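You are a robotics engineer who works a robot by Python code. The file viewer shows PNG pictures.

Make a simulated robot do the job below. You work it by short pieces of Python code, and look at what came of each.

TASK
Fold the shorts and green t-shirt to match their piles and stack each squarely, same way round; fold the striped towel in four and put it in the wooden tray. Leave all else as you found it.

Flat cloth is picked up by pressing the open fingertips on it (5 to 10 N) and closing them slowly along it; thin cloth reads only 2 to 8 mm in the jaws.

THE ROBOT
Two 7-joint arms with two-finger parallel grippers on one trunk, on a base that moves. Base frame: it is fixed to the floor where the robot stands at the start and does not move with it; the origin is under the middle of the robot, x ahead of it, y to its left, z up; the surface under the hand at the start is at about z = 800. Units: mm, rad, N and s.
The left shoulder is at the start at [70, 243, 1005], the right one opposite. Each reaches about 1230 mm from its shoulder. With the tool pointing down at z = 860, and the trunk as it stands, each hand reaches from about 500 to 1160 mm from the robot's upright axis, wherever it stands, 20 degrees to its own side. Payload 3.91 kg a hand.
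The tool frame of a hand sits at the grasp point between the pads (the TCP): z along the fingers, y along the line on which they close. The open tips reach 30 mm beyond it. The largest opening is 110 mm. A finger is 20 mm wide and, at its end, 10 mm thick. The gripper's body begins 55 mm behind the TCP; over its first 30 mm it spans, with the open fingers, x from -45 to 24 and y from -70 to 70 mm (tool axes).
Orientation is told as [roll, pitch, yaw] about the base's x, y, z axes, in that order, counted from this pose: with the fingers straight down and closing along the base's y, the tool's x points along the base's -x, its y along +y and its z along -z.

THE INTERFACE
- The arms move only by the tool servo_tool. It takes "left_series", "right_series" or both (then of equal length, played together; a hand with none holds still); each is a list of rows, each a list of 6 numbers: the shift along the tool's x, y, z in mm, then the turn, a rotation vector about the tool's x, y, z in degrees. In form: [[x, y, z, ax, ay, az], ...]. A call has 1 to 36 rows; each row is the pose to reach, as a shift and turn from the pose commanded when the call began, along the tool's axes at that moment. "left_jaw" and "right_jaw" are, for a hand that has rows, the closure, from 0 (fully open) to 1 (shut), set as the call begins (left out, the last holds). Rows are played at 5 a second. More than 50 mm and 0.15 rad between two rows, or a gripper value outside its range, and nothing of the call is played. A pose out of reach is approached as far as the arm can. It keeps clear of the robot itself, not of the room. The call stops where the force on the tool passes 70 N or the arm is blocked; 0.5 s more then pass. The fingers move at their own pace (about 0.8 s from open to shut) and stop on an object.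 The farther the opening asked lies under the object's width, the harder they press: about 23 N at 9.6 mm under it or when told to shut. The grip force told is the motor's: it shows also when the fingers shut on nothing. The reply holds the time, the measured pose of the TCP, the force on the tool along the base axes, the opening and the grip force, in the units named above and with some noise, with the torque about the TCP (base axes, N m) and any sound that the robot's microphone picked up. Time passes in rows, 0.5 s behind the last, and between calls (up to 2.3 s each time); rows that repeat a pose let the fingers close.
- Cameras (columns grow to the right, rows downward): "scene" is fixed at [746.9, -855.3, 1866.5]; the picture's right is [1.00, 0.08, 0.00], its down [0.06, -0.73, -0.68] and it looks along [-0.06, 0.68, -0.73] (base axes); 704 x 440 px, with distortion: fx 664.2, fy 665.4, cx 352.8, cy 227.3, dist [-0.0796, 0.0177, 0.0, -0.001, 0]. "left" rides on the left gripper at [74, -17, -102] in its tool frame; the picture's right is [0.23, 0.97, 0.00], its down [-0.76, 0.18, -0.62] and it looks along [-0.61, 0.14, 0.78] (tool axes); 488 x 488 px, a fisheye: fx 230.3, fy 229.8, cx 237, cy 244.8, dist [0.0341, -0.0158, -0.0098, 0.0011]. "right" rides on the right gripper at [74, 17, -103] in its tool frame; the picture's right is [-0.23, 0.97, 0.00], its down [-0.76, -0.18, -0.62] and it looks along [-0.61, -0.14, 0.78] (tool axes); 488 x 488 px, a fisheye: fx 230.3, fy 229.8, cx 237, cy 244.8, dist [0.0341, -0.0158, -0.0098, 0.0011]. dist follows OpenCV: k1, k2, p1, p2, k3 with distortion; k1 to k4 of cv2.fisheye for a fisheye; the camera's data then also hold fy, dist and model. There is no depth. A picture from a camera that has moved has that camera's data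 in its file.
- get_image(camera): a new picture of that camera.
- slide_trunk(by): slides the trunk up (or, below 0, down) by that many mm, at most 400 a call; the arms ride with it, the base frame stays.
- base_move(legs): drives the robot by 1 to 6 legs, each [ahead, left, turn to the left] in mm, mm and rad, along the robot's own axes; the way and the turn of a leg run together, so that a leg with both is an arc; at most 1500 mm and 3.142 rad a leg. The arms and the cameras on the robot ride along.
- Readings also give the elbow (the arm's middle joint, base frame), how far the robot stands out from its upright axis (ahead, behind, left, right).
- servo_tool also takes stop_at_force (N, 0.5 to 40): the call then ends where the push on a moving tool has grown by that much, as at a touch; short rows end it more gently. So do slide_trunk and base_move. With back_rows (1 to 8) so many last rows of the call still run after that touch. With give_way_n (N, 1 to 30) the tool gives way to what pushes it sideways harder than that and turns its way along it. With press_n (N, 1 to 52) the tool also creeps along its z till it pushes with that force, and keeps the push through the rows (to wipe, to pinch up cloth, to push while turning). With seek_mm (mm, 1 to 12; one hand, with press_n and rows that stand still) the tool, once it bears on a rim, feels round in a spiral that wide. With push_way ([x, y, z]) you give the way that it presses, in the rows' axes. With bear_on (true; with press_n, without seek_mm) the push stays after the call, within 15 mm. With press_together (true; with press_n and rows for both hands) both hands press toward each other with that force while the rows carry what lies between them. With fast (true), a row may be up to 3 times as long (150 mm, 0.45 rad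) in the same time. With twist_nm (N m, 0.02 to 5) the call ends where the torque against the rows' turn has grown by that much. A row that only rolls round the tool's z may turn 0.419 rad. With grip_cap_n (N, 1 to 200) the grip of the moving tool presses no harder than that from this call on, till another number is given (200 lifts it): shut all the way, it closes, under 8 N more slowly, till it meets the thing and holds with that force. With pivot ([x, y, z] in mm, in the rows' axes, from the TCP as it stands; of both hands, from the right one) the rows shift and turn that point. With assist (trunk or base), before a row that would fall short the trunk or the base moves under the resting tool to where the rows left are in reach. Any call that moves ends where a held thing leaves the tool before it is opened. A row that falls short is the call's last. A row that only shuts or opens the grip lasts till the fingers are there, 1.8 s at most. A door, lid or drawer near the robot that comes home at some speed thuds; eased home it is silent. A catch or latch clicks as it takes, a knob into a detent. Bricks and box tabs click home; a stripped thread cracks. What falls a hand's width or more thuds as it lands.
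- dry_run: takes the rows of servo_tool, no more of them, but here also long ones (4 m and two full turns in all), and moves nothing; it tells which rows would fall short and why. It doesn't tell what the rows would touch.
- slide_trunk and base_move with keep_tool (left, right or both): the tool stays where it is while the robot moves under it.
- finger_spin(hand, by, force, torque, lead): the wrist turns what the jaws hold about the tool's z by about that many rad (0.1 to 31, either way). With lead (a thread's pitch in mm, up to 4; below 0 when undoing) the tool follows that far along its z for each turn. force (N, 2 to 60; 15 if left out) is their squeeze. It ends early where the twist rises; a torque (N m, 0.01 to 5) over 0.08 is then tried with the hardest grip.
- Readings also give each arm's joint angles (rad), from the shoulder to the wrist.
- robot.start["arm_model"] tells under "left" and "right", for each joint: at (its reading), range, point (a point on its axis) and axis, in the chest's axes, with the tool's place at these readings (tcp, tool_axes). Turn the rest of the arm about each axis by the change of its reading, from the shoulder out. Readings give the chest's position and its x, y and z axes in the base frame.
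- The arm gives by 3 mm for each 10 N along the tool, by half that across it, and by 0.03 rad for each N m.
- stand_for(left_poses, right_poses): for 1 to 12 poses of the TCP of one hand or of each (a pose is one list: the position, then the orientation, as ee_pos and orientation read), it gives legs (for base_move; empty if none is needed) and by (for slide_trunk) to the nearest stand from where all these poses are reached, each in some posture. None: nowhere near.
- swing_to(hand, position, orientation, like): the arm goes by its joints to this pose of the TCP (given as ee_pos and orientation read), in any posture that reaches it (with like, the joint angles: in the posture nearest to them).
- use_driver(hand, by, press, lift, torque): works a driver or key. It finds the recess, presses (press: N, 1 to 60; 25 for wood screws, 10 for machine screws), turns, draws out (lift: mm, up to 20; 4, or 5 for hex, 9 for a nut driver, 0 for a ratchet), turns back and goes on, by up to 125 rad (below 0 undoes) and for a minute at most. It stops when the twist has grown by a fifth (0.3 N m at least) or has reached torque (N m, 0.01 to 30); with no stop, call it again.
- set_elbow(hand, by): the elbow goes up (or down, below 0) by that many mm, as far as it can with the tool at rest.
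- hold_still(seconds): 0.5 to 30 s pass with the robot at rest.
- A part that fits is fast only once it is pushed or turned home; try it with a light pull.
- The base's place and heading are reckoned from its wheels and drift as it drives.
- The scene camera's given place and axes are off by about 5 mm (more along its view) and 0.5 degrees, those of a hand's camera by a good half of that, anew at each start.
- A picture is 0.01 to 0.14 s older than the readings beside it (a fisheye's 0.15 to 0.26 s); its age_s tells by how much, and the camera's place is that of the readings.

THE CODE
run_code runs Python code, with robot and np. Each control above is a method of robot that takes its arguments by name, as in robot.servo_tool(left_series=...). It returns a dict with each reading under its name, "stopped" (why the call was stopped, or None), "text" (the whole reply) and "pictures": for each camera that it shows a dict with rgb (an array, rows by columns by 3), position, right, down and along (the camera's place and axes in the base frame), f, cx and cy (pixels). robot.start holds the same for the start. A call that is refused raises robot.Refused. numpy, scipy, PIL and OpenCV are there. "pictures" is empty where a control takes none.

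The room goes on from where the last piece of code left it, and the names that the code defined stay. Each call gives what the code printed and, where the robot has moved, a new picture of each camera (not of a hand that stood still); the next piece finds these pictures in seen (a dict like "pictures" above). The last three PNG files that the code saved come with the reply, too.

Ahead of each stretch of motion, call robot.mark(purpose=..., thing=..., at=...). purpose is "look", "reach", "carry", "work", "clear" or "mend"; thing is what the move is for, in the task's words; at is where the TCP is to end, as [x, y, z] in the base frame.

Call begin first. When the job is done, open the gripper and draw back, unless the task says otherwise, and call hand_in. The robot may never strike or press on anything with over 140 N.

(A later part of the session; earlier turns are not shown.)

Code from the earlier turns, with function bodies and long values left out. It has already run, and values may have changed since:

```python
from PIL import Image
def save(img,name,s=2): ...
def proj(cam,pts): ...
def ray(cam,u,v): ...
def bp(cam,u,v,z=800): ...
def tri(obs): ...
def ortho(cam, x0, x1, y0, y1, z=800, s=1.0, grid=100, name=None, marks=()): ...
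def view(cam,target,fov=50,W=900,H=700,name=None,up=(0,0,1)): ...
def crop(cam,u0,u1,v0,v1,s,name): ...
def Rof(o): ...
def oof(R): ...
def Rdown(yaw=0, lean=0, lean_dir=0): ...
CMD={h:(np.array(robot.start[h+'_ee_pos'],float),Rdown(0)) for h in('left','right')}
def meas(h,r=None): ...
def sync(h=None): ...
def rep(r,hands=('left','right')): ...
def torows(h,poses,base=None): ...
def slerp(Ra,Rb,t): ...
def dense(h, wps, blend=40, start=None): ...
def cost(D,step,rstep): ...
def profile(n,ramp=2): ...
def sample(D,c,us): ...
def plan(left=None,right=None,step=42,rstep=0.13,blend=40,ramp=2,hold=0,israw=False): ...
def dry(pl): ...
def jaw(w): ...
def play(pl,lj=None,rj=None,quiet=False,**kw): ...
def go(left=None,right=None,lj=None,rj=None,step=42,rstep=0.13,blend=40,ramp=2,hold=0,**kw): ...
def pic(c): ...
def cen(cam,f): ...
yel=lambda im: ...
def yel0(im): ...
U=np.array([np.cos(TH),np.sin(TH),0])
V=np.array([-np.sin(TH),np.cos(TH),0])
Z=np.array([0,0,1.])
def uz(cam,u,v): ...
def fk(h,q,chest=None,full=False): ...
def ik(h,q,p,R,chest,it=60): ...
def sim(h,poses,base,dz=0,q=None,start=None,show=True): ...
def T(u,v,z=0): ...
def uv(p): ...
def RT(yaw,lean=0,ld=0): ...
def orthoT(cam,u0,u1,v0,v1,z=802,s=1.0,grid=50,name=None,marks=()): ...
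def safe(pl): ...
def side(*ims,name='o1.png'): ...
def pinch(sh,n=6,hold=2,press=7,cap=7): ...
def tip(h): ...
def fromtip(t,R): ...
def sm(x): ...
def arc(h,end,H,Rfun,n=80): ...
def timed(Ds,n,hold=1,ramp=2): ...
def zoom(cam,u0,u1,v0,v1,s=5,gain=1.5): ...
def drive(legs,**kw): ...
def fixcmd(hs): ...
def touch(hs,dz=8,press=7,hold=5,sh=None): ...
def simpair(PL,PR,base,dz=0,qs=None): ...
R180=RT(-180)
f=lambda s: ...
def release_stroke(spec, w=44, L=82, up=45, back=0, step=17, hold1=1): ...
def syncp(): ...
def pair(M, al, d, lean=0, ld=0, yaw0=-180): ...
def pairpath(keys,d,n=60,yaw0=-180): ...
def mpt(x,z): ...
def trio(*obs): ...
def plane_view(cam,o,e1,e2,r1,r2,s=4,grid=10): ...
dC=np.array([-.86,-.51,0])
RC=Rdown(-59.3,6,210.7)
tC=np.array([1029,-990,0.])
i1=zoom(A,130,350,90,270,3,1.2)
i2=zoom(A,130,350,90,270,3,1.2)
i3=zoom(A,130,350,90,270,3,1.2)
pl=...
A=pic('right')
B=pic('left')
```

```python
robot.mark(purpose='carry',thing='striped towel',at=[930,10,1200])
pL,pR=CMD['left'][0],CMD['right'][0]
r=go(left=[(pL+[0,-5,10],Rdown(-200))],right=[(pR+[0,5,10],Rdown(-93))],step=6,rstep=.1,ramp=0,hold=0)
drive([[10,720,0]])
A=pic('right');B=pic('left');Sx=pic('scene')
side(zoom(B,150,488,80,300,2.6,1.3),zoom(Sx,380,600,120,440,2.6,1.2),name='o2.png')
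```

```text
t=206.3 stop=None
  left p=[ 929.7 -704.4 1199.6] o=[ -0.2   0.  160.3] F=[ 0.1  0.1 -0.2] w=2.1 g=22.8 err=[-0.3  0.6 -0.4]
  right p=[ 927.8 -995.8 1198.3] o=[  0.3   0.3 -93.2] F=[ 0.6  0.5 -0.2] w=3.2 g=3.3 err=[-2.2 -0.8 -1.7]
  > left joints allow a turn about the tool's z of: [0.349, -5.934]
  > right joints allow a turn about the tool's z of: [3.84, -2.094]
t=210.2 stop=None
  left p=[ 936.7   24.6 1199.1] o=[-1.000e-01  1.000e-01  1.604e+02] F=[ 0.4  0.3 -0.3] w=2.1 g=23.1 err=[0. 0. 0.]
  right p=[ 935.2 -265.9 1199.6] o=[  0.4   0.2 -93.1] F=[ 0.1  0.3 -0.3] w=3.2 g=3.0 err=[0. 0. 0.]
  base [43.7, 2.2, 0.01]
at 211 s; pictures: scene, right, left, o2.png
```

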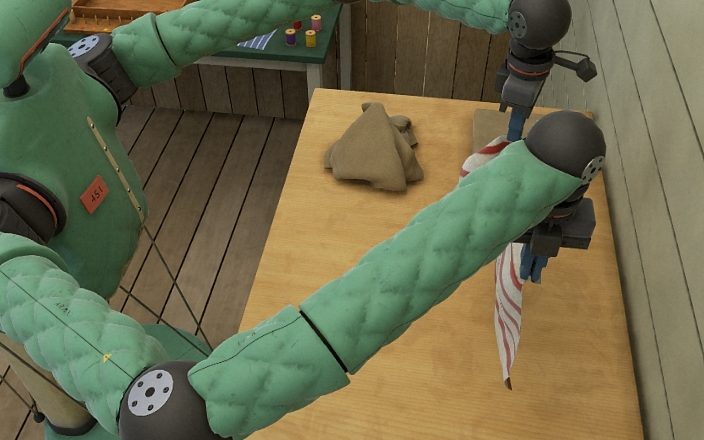

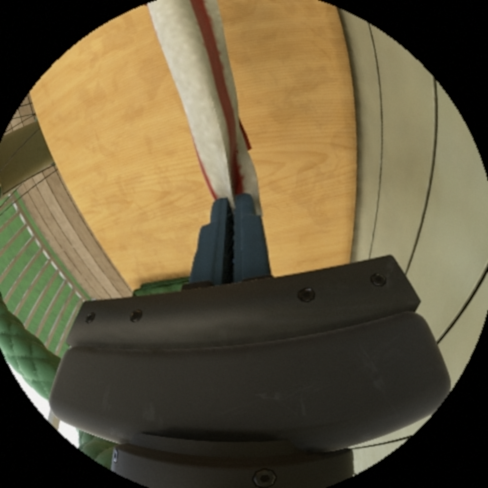

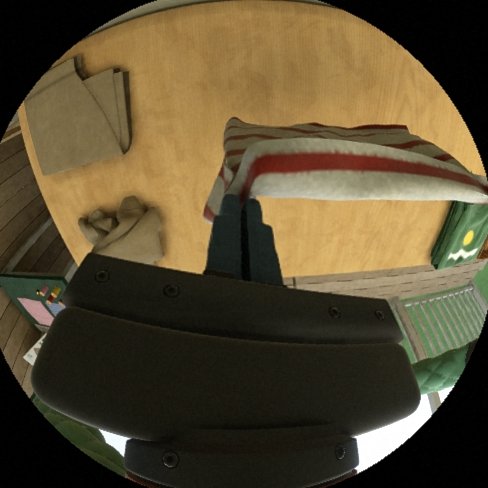

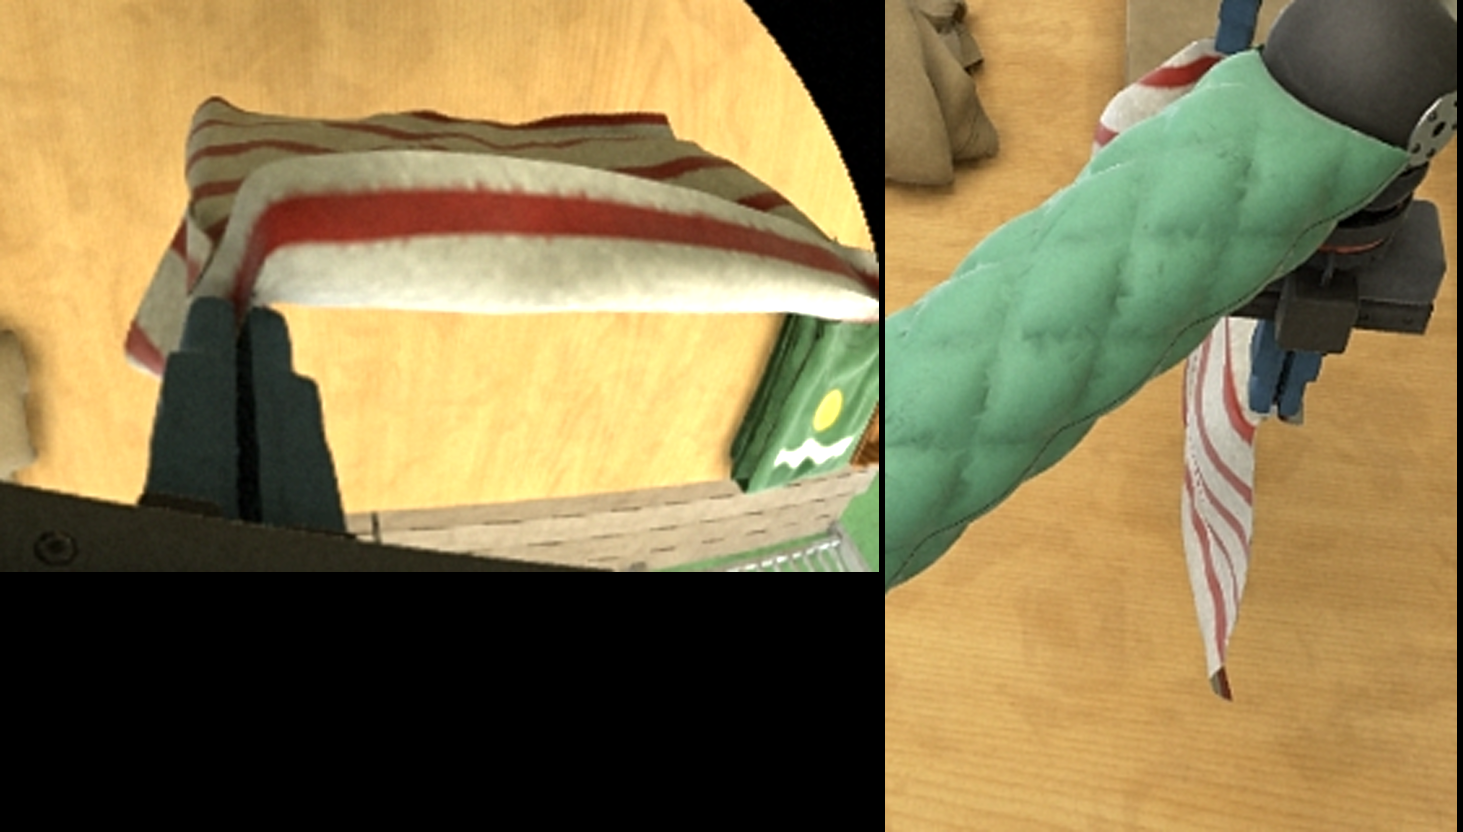

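```python
print(tri([(Sx,509,390),(B,406,125)]))
print(tri([(Sx,461,172),(B,207,221)]))
```

```text
(array([ 954.74214212, -300.06404512,  910.6167394 ]), [np.float64(0.13260322407227818), np.float64(0.13260322407221506)])
(array([ 865.55674186,   65.04159917, 1054.6257912 ]), [np.float64(6.800870154861725), np.float64(6.800870154861643)])
at 211 s; pictures: none, as the robot has not moved
```

```python
RLt=Rdown(-195);RRt=Rdown(-93)
def pathpts(keys,n=60):
    from scipy.interpolate import PchipInterpolator as PI
    K=np.array(keys,float);s=np.r_[0,np.cumsum(np.linalg.norm(np.diff(K,axis=0),axis=1)+1e-3)]
    return PI(s,K)(np.linspace(0,s[-1],n))
tl,tr=tip('left'),tip('right');M0=(tl+tr)/2;e0=(tl-tr)/2;e1=V*np.linalg.norm(e0)*1.008;print(np.linalg.norm(e0)*2,uv(M0))
Q=pathpts([M0,T(760,-70,1140),T(650,-70,1090),T(655,-70,1055),T(730,-70,985),T(850,-70,890),T(970,-70,826)],80)
es=[e0+(e1-e0)*sm(i/25) for i in range(80)]
Ra=CMD['left'][1];Rb=CMD['right'][1]
DL=[fromtip(q+e,slerp(Ra,RLt,sm(i/25))) for i,(q,e) in enumerate(zip(Q,es))];DR=[fromtip(q-e,slerp(Rb,RRt,sm(i/25))) for i,(q,e) in enumerate(zip(Q,es))]
robot.mark(purpose='work',thing='striped towel, spread flat',at=list(DL[-1][0]))
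r=play(safe(plan(DL,DR,israw=True,step=28,hold=1)))
A=pic('right');B=pic('left');Sx=pic('scene')
side(orthoT(Sx,600,1100,-300,250,s=1.5,z=805),orthoT(B,600,1100,-300,250,s=1.5,z=805))
```

```text
290.46149445619227 [941.48519343 -66.50717915]
t=217.2 stop=None
  left p=[972.4  18.3 855.5] o=[ -0.2  -0.2 164.8] F=[-0.2  0.  -0.1] w=2.1 g=23.4 err=[-0.4 -2.1 -0.5]
  right p=[ 955.1 -274.4  855.1] o=[  0.    0.3 -93.1] F=[ 0.4  0.5 -0.5] w=3.1 g=3.8 err=[-0.8 -2.5 -0.9]
  > left joints allow a turn about the tool's z of: [0.349, -5.411]
  > right joints allow a turn about the tool's z of: [3.84, -2.094]
at 217 s; pictures: scene, right, left, o1.png
```

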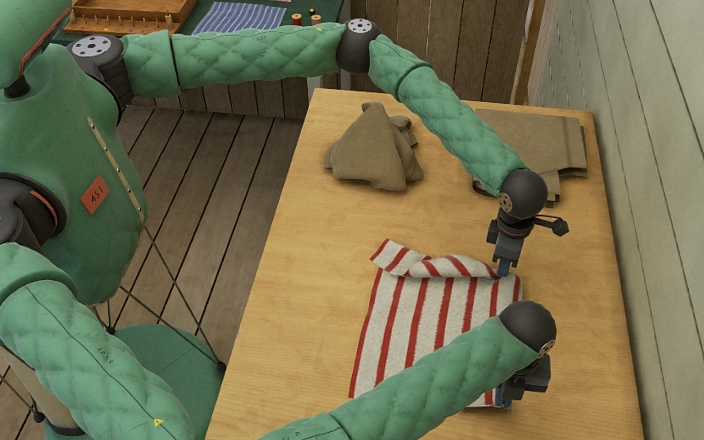

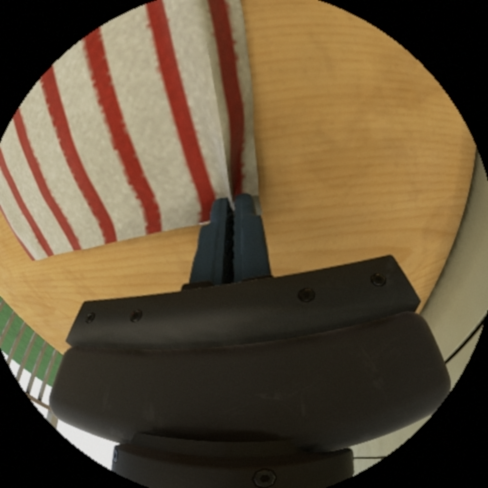

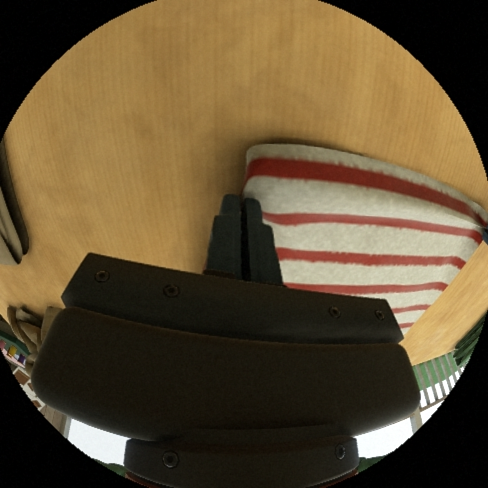

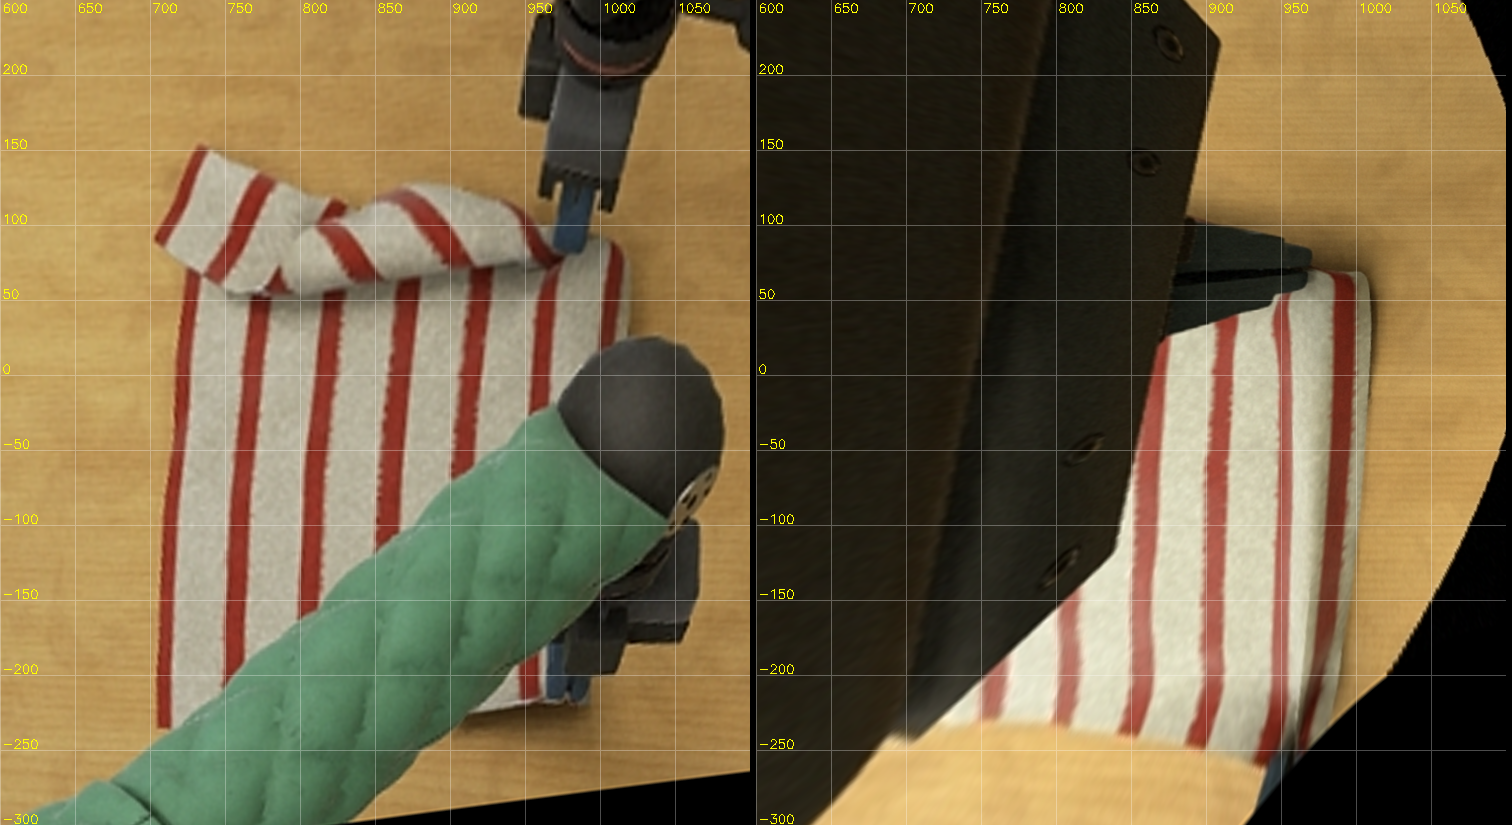

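```python
robot.mark(purpose='mend',thing='striped towel, tucked corner',at=list(T(950,110,940)))
pL=CMD['left'][0]
r=go(left=[(pL-Z*8,RLt)],step=6,ramp=0,quiet=True)
r=go(left=[(pL+V*6+Z*25,RLt),(T(935,105,945),RT(-180))],lj=44,step=22,ramp=4,hold=1,blend=20)
B=pic('left');Sx=pic('scene')
side(orthoT(Sx,680,1060,-50,230,s=2.4,z=812),orthoT(B,680,1060,-50,230,s=2.4,z=812))
side(zoom(B,110,400,80,290,4,1.1),name='o2.png')
```

```text
t=220.1 stop=None
  left p=[939.5  48.  944.8] o=[-1.000e-01  0.000e+00  1.768e+02] F=[0.1 0.1 0. ] w=44.2 g=0.0 err=[ 0.  -3.  -0.2]
  > left joints allow a turn about the tool's z of: [0.698, -5.236]
at 220 s; pictures: scene, left, o1.png, o2.png
```

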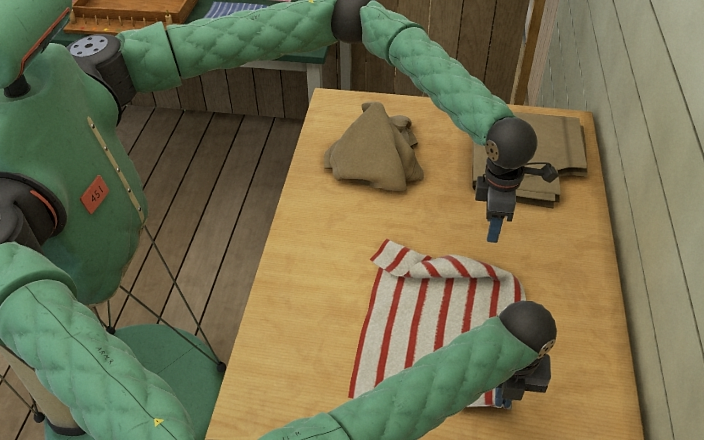

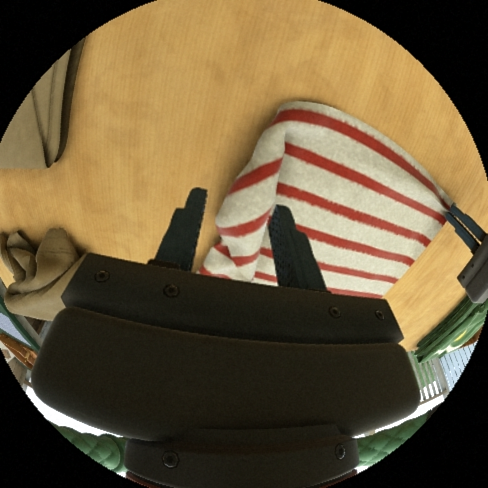

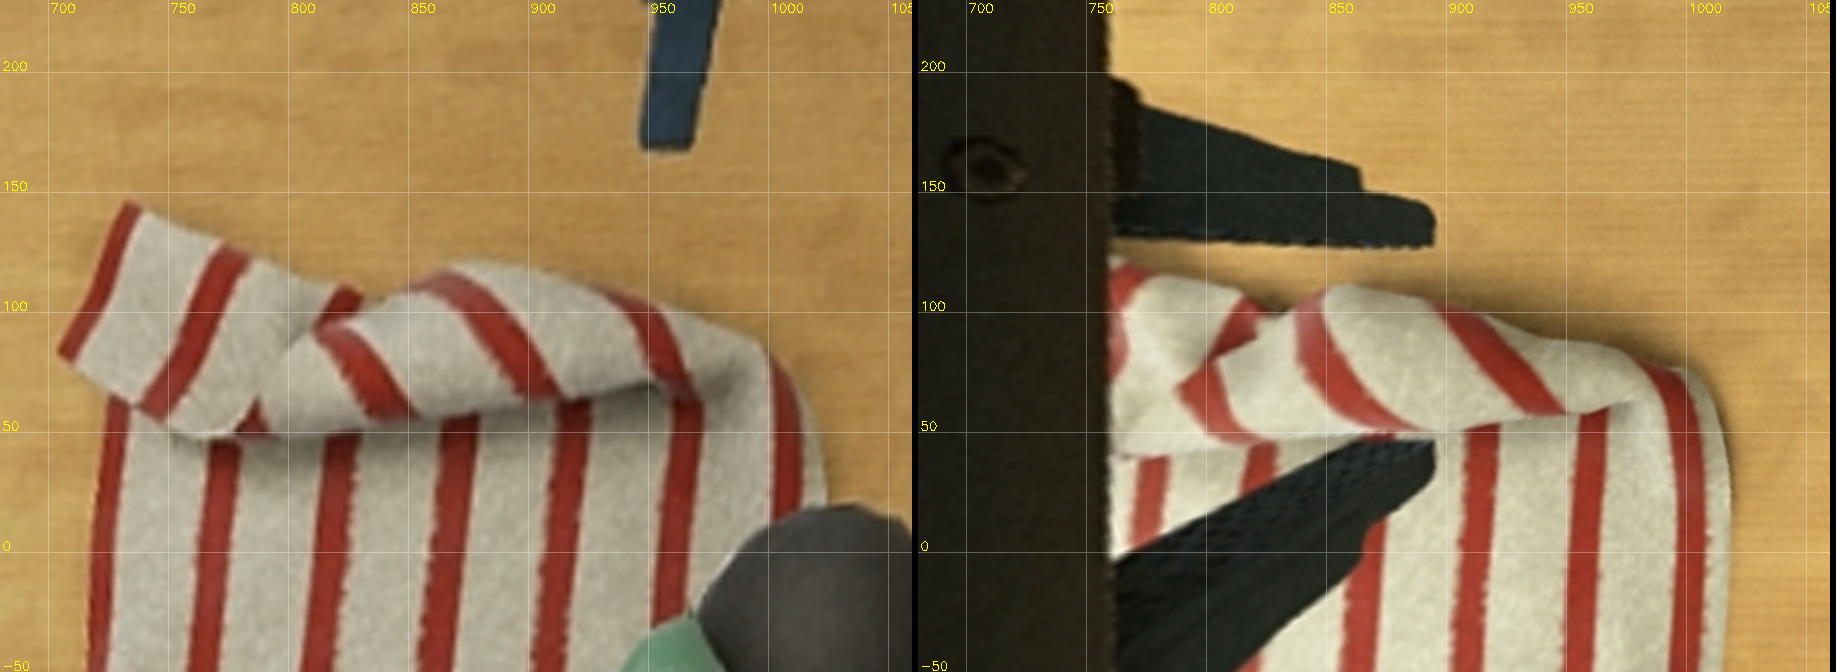

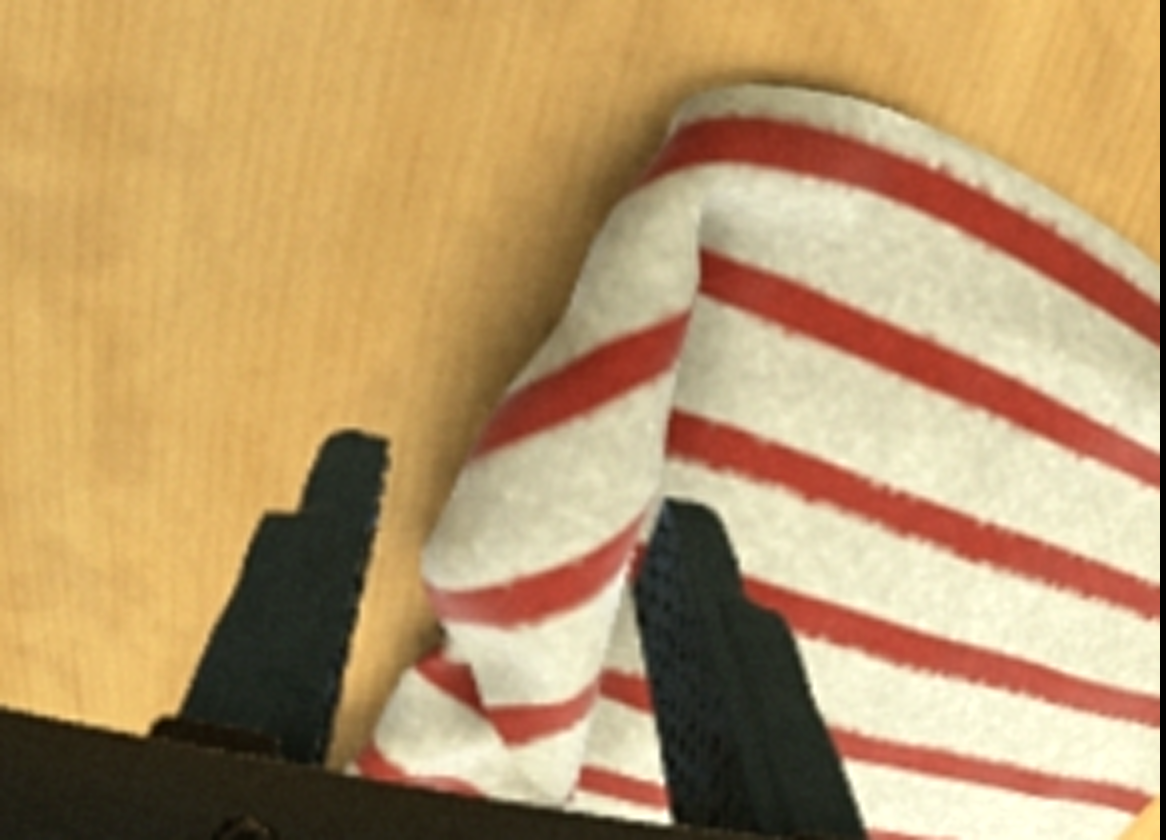

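```python
robot.mark(purpose='mend',thing='striped towel, right end corners',at=list(T(985,-195,880)))
CMD['left']=(meas('left')[0],R180);CMD['right']=(meas('right')[0],RRt)
pR=CMD['right'][0]
r=go(right=[(np.r_[pR[:2],838],RRt)],step=10,ramp=0,quiet=True)
r=touch(['right'],dz=3,hold=1,press=4)
pl={'right':[(CMD['right'][0]+U*18*min(1,(i+1)/2),RRt) for i in range(3)]}
r=play(pl,rj=46,press_n=3);fixcmd(['right'])
pR=CMD['right'][0]
pl=safe(plan(left=[(T(800,-60,930),R180),(T(728,-195,890),R180)],right=[(pR+Z*40,RRt),(T(985,-195,890),R180)],step=34,blend=20,hold=1))
r=play(pl,lj=48,rj=48)
A=pic('right');B=pic('left');Sx=pic('scene')
side(orthoT(B,660,860,-300,-100,s=3.5,z=803,marks=[uv(meas('left')[0])]),orthoT(A,880,1080,-300,-100,s=3.5,z=803,marks=[uv(meas('right')[0])]))
```

```text
t=221.7 stop=None
  right p=[ 955.  -274.1  832.8] o=[  0.1   0.3 -93.1] F=[0.9 0.2 4.7] w=3.1 g=2.9 err=[-0.2  0.3 -2.2]
  > right joints allow a turn about the tool's z of: [3.84, -2.094]
t=222.8 stop=None
  right p=[ 973.2 -275.2  832. ] o=[ -0.2   0.3 -93.1] F=[-0.3  0.2  2.7] w=46.5 g=0.4 err=[ 0.2 -0.1 -0.8]
  > right joints allow a turn about the tool's z of: [3.84, -2.094]
t=226.3 stop=None
  left p=[ 715.7 -236.3  889.2] o=[-2.000e-01 -1.000e-01  1.768e+02] F=[-0.2  0.   0.2] w=48.2 g=0.0 err=[ 0.1  0.3 -0.8]
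  right p=[ 972.6 -251.8  890. ] o=[-1.000e-01 -2.000e-01  1.768e+02] F=[ 0.6  0.3 -0.2] w=46.3 g=0.2 err=[ 0.5 -0.4  0. ]
  > left joints allow a turn about the tool's z of: [1.222, -4.712]
  > right joints allow a turn about the tool's z of: [2.269, -3.665]
at 226 s; pictures: scene, right, left, o1.png
```

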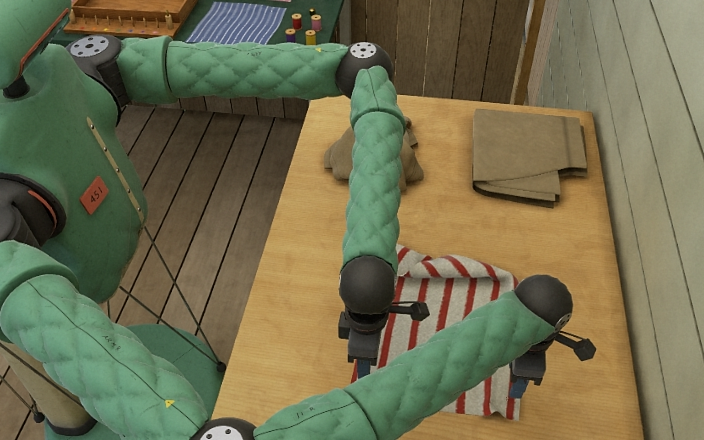

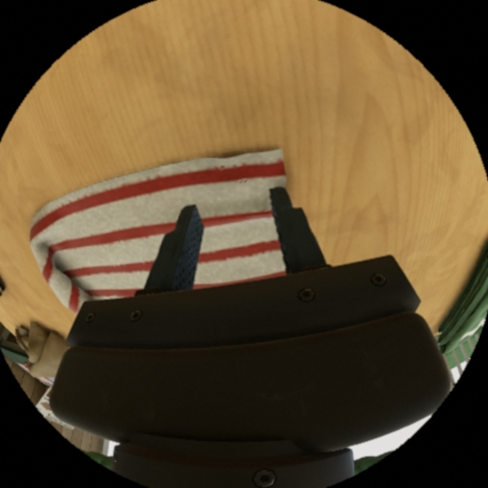

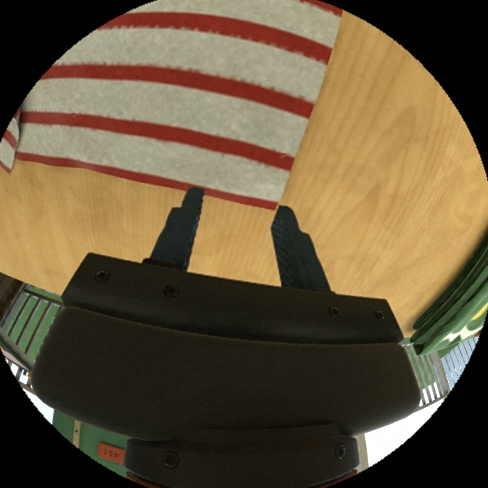

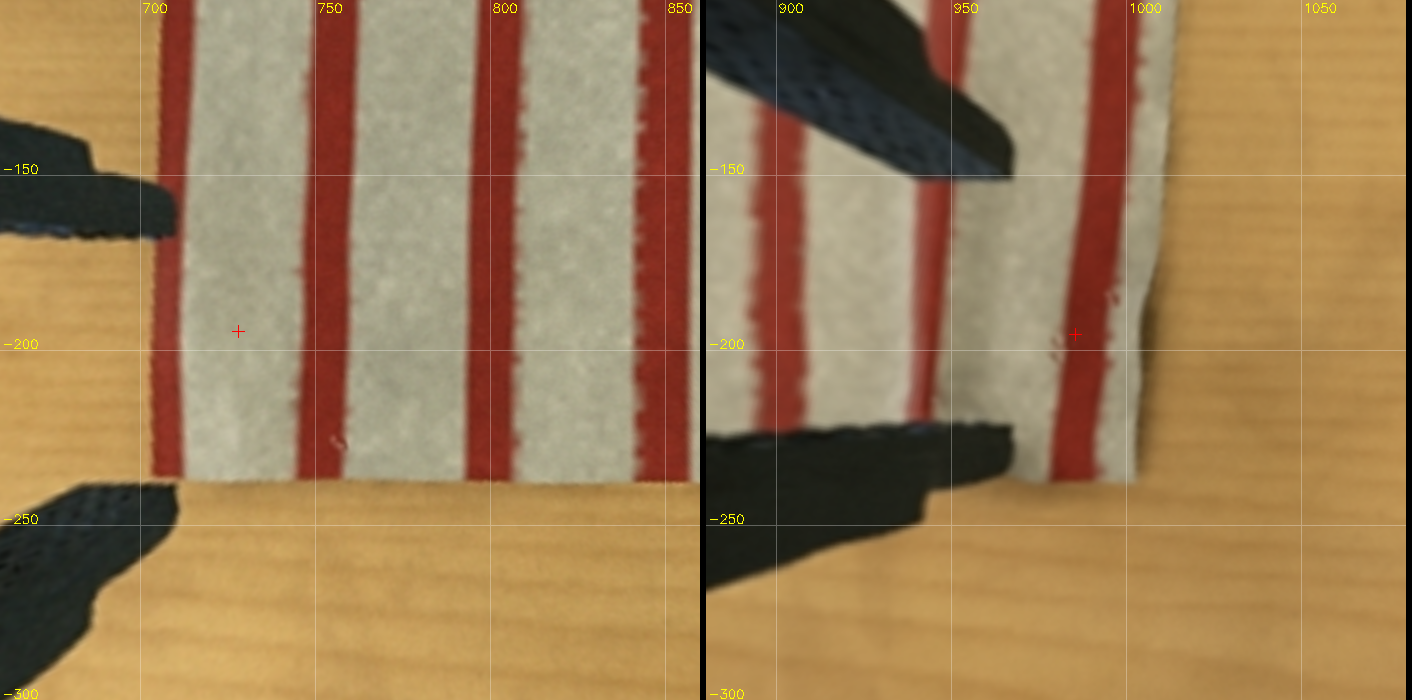

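```python
robot.mark(purpose='reach',thing='striped towel, right end corners',at=list(T(721,-205,832)))
r=go(left=[(T(721,-205,846),R180)],right=[(T(985,-205,846),R180)],step=16,ramp=1)
r=touch(['left','right'],dz=10,hold=3,press=7)
r=pinch({'left':V*14,'right':V*14},n=4,hold=4,cap=30);fixcmd(['left','right'])
assert r['left_grip_width']>1.5 and r['right_grip_width']>1.5
tl,tr=tip('left'),tip('right');M0=(tl+tr)/2;dd=np.linalg.norm(tl-tr);print(uv(M0),dd)
def pairU(Q,d,Rf=lambda i:R180,uc=None):
    ds=np.linspace(d[0],d[1],len(Q)) if not np.isscalar(d) else [d]*len(Q)
    return [fromtip(q-U*x/2,Rf(i)) for i,(q,x) in enumerate(zip(Q,ds))],[fromtip(q+U*x/2,Rf(i)) for i,(q,x) in enumerate(zip(Q,ds))]
Q=pathpts([M0,T(853,-150,960),T(853,-30,1130),T(853,70,1270)])
DL,DR=pairU(Q,(dd,dd+3))
robot.mark(purpose='work',thing='striped towel, shake out the tuck',at=list(DL[-1][0]))
r=play(safe(plan(DL,DR,israw=True,step=36,hold=3)),lj=0,rj=0,grip_cap_n=200)
Sx=pic('scene')
side(zoom(Sx,330,620,0,330,2.6,1.1))
```

```text
t=227.5 stop=None
  left p=[ 707.7 -245.3  845.4] o=[-2.000e-01 -1.000e-01  1.768e+02] F=[0.  0.1 0.2] w=48.2 g=0.1 err=[-0.3  0.9 -0.6]
  right p=[ 971.8 -261.4  845.9] o=[-1.000e-01 -2.000e-01  1.768e+02] F=[ 0.6  0.5 -0.2] w=46.3 g=0.1 err=[ 0.2 -0.  -0.1]
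  > left joints allow a turn about the tool's z of: [1.222, -4.712]
  > right joints allow a turn about the tool's z of: [2.269, -3.665]
t=228.6 stop=None
  left p=[ 707.5 -245.3  831.5] o=[-1.000e-01  0.000e+00  1.768e+02] F=[-0.2  0.8  9.3] w=48.2 g=0.1 err=[-0.5  0.9 -4.5]
  right p=[ 971.7 -261.2  831.4] o=[ 0.000e+00 -1.000e-01  1.768e+02] F=[ 0.2 -0.6  8.8] w=46.3 g=0.1 err=[ 0.1  0.2 -4.6]
  > left joints allow a turn about the tool's z of: [1.222, -4.712]
  > right joints allow a turn about the tool's z of: [2.269, -3.665]
t=230.4 stop=None
  left p=[ 708.6 -231.7  831.7] o=[ 2.000e-01 -1.000e-01  1.767e+02] F=[ 0.  -0.8  7.2] w=4.9 g=3.4 err=[ 0.3 -0.4  0.2]
  right p=[ 972.5 -248.1  831.4] o=[1.000e-01 0.000e+00 1.767e+02] F=[ 0.5 -1.4  6. ] w=8.3 g=2.8 err=[-0.  -0.9  0. ]
  > left joints allow a turn about the tool's z of: [1.222, -4.712]
  > right joints allow a turn about the tool's z of: [2.269, -3.665]
[ 852.96582402 -191.11675894] 264.40910271773924
t=235.7 stop=None
  left p=[ 722.2   28.  1299.9] o=[ 1.000e-01 -2.000e-01  1.767e+02] F=[ 0.4  0.5 -0.3] w=2.7 g=23.9 err=[ 0.1 -0.5 -0.1]
  right p=[ 989.6   12.7 1298.9] o=[ 1.000e-01 -1.000e-01  1.767e+02] F=[ 0.6  0.4 -0.3] w=2.7 g=19.8 err=[ 0.5 -0.4 -1.1]
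  > left joints allow a turn about the tool's z of: [1.047, -5.585]
  > right joints allow a turn about the tool's z of: [2.269, -3.665]
at 236 s; pictures: scene, right, left, o1.png
```

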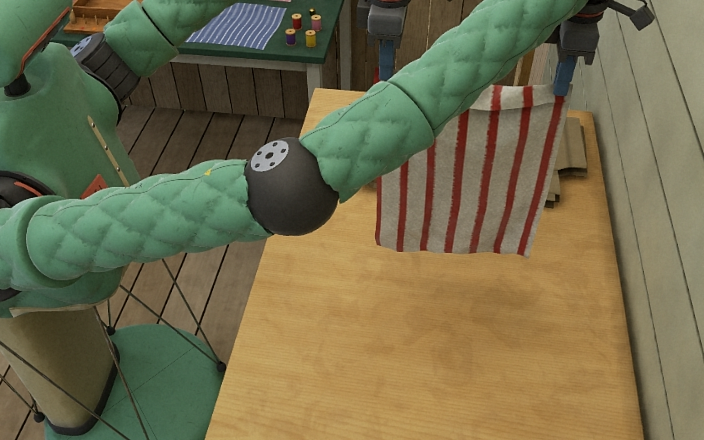

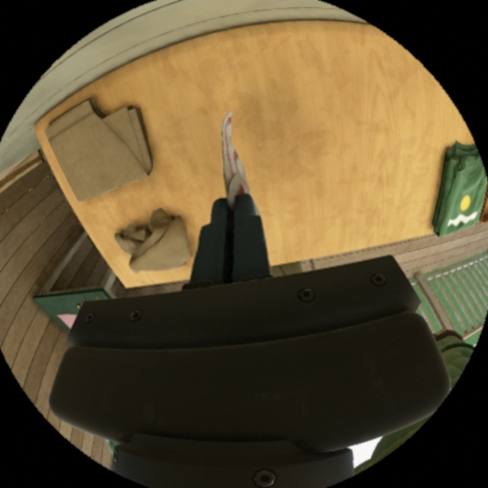

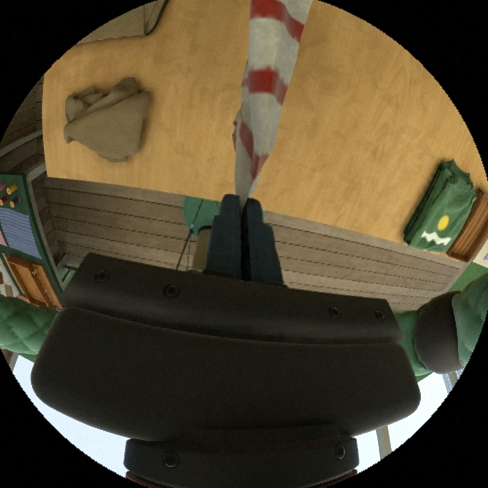

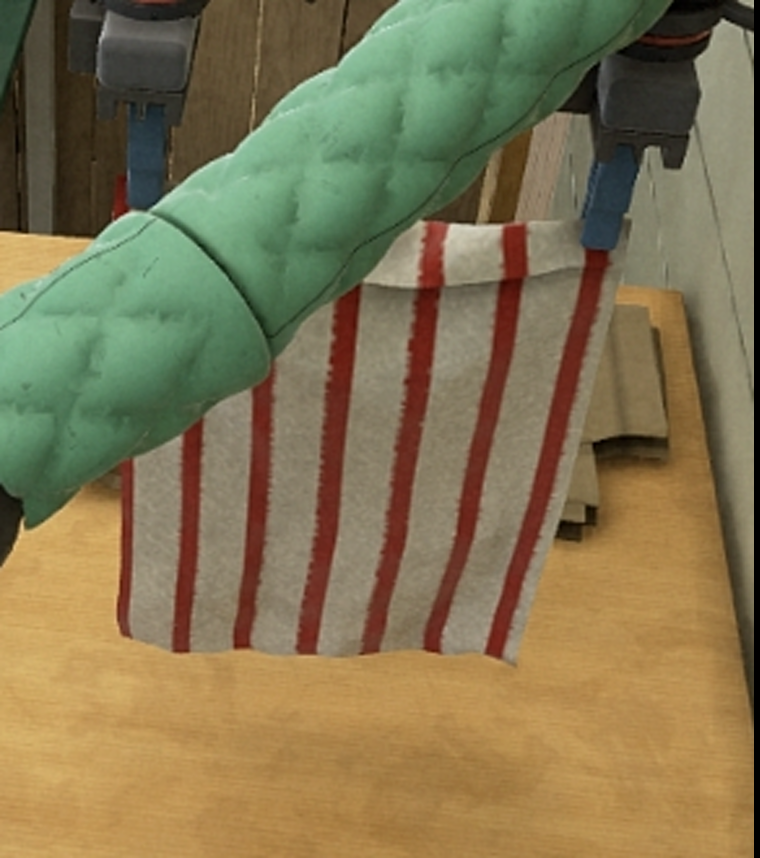

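```python
def onplane(cam,u,v,n,c):
    w=ray(cam,u,v);return cam['position']+w*(c-cam['position']@n)/(w@n)
for q in[(376,244),(450,252),(529,256)]:
    p=onplane(Sx,*q,V,75);print(uv(p),p[2])
```

```text
[716.99574662  75.        ] 870.5528957344999
[865.50650276  75.        ] 869.8185524669665
[1019.57108626   75.        ] 882.2917833645374
at 236 s; pictures: none, as the robot has not moved
```

```python
M0=(tip('left')+tip('right'))/2
Q=pathpts([M0,T(853,-120,1250),T(853,-245,1215),T(853,-235,1180),T(853,-130,1085),T(853,20,950),T(853,120,872),T(853,175,840)],90)
DL,DR=pairU(Q,dd+3)
robot.mark(purpose='work',thing='striped towel, spread flat',at=list(DL[-1][0]))
r=play(safe(plan(DL,DR,israw=True,step=32,hold=0)))
A=pic('right');B=pic('left');Sx=pic('scene')
side(orthoT(Sx,650,1080,-330,250,s=1.4,z=802),orthoT(B,650,1080,-330,250,s=1.4,z=802),orthoT(A,650,1080,-330,250,s=1.4,z=802))
```

```text
t=243.2 stop=None
  left p=[729.  134.2 869.9] o=[1.000e-01 1.000e-01 1.767e+02] F=[0.1 0.  0. ] w=2.7 g=22.8 err=[ 0.8  0.9 -0.1]
  right p=[996.1 118.8 869.6] o=[-2.000e-01  1.000e-01  1.767e+02] F=[0.3 0.3 0.2] w=2.7 g=20.3 err=[ 1.   0.9 -0.4]
  > left joints allow a turn about the tool's z of: [1.047, -4.887]
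  > right joints allow a turn about the tool's z of: [2.094, -3.84]
at 243 s; pictures: scene, right, left, o1.png
```

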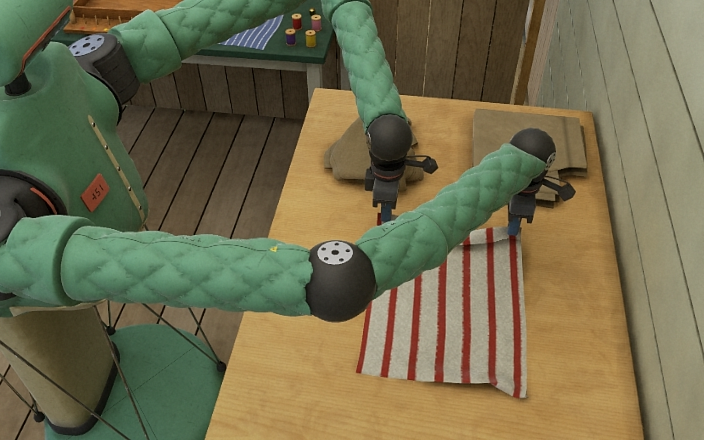

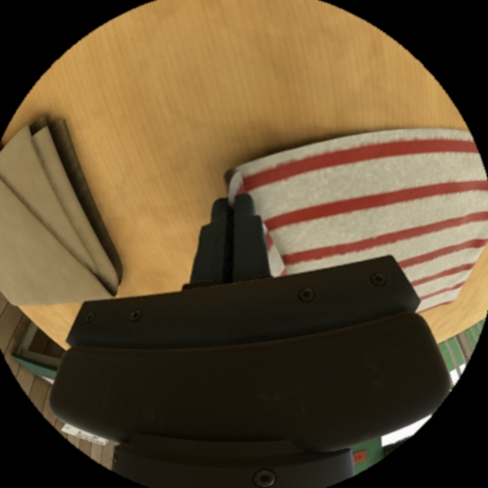

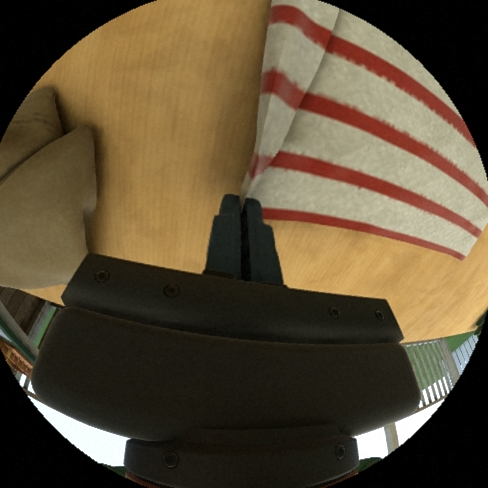

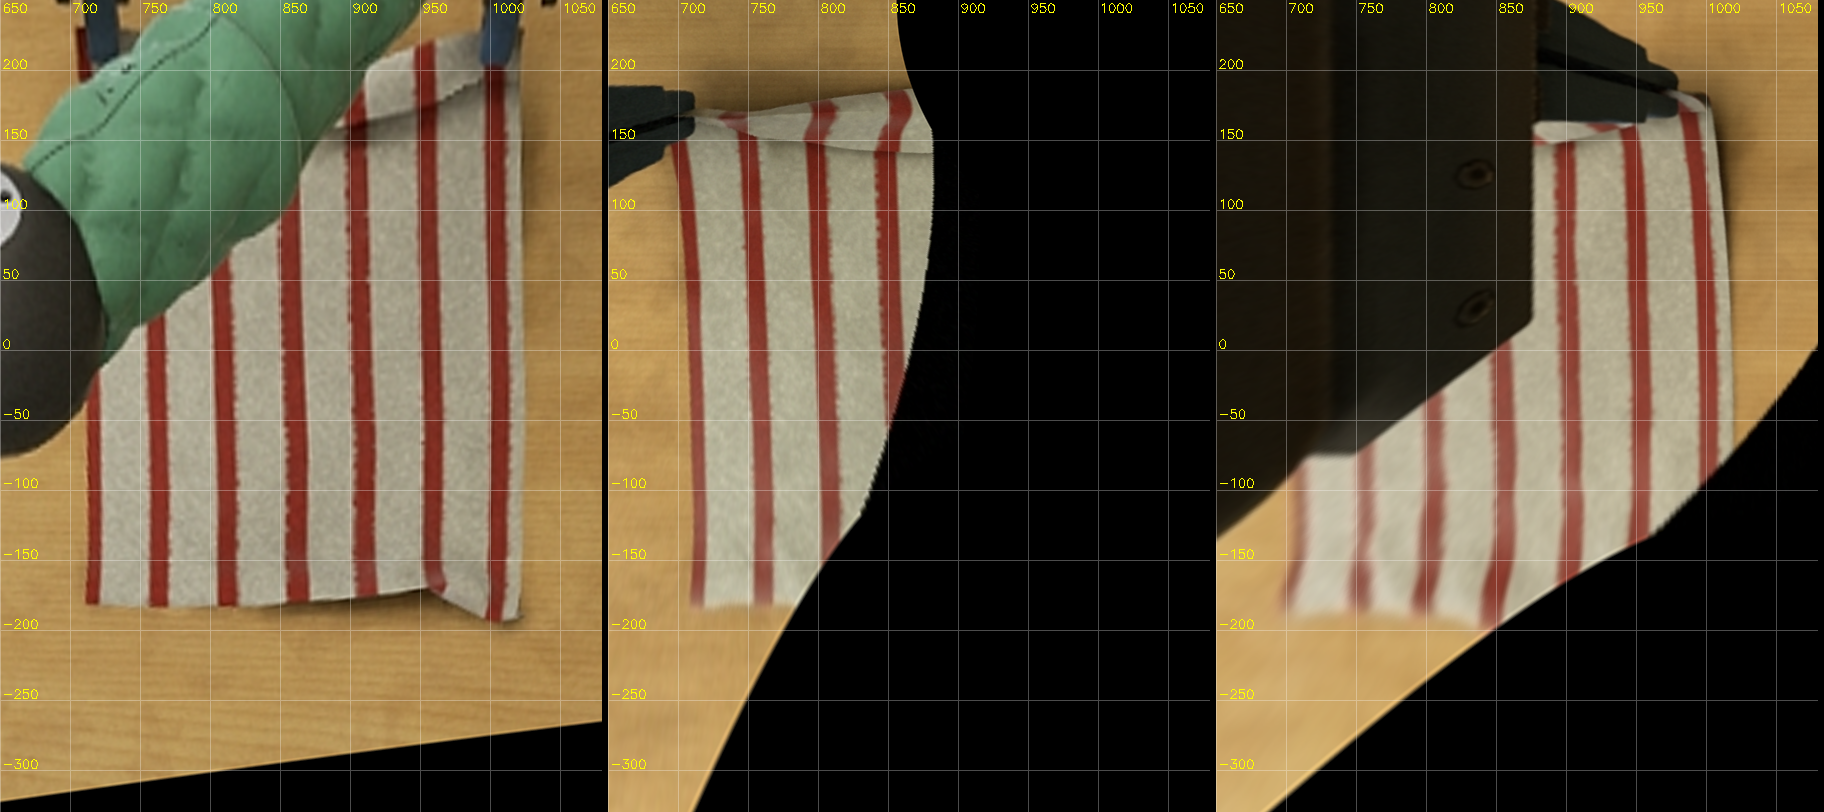

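```python
ims=[pic('scene')['rgb'].astype(float) for i in range(4)];Sx['rgb']=np.mean(ims,0).astype(np.uint8)
Image.fromarray(np.vstack([zoom(Sx,340,550,350,410,8,1.1)])).save('o1.png')
side(zoom(B,400,488,170,280,7,1.3),zoom(A,400,488,200,330,6,1.3),name='o2.png')
```

```text
at 243 s; pictures: o1.png, o2.png
```

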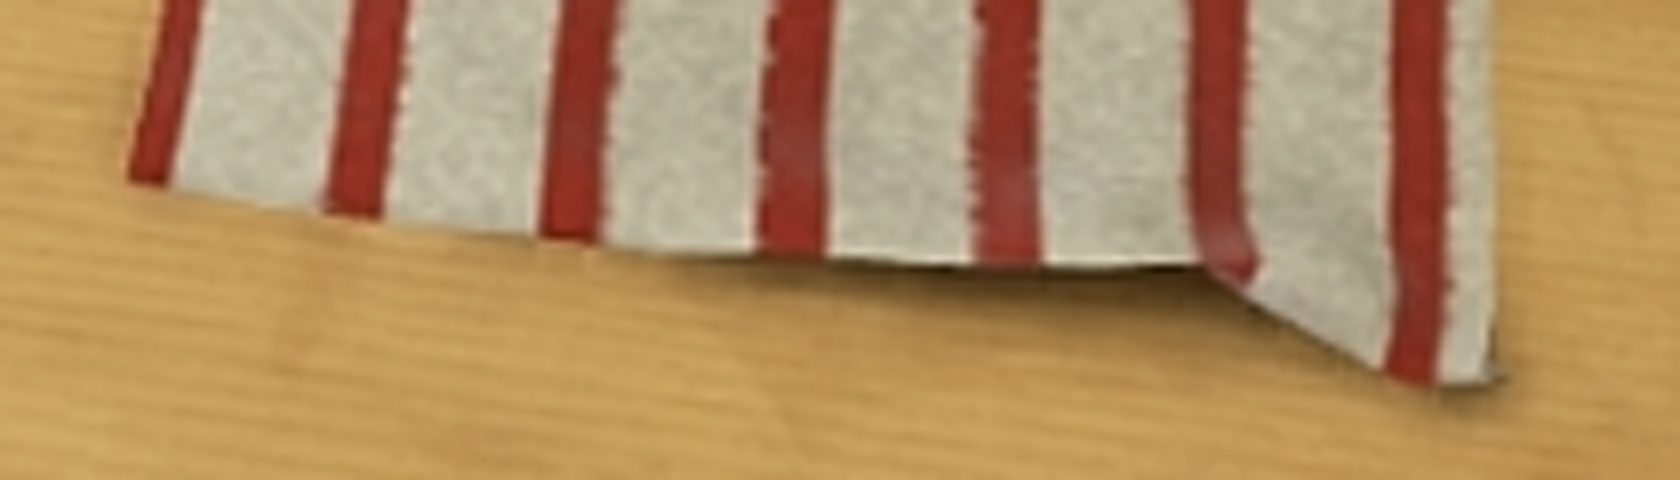

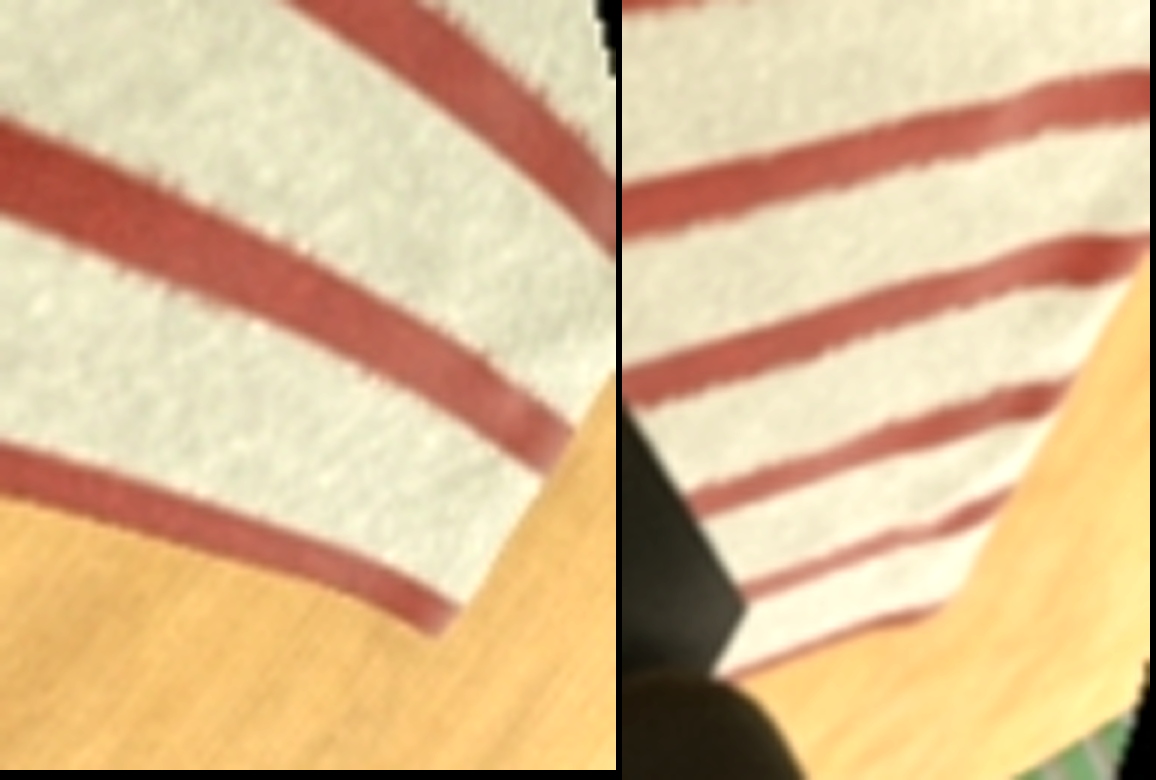

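```python
DL=arc('left',T(726,-129,818),100,lambda s:R180);DR=arc('right',T(993.5,-129,818),100,lambda s:R180)
robot.mark(purpose='work',thing='striped towel, first fold',at=list(DL[-1][0]))
r=play(safe(timed({'left':DL,'right':DR},17,hold=0)))
A=pic('right');B=pic('left');Sx=pic('scene')
side(orthoT(Sx,650,1080,-260,100,s=1.5,z=804),orthoT(B,650,900,-260,100,s=2,z=804),orthoT(A,830,1080,-260,100,s=2,z=804))
```

```text
t=247.8 stop=None
  left p=[ 718.  -170.   847.6] o=[0.000e+00 1.000e-01 1.767e+02] F=[ 0.  -0.3  0.1] w=2.5 g=23.3 err=[ 0.6  0.6 -0.4]
  right p=[ 985.2 -184.5  847.2] o=[ -0.2  -0.3 176.7] F=[0.5 0.5 0. ] w=2.7 g=19.9 err=[ 0.8  1.5 -0.8]
  > left joints allow a turn about the tool's z of: [1.222, -4.712]
  > right joints allow a turn about the tool's z of: [2.094, -3.665]
at 248 s; pictures: scene, right, left, o1.png
```

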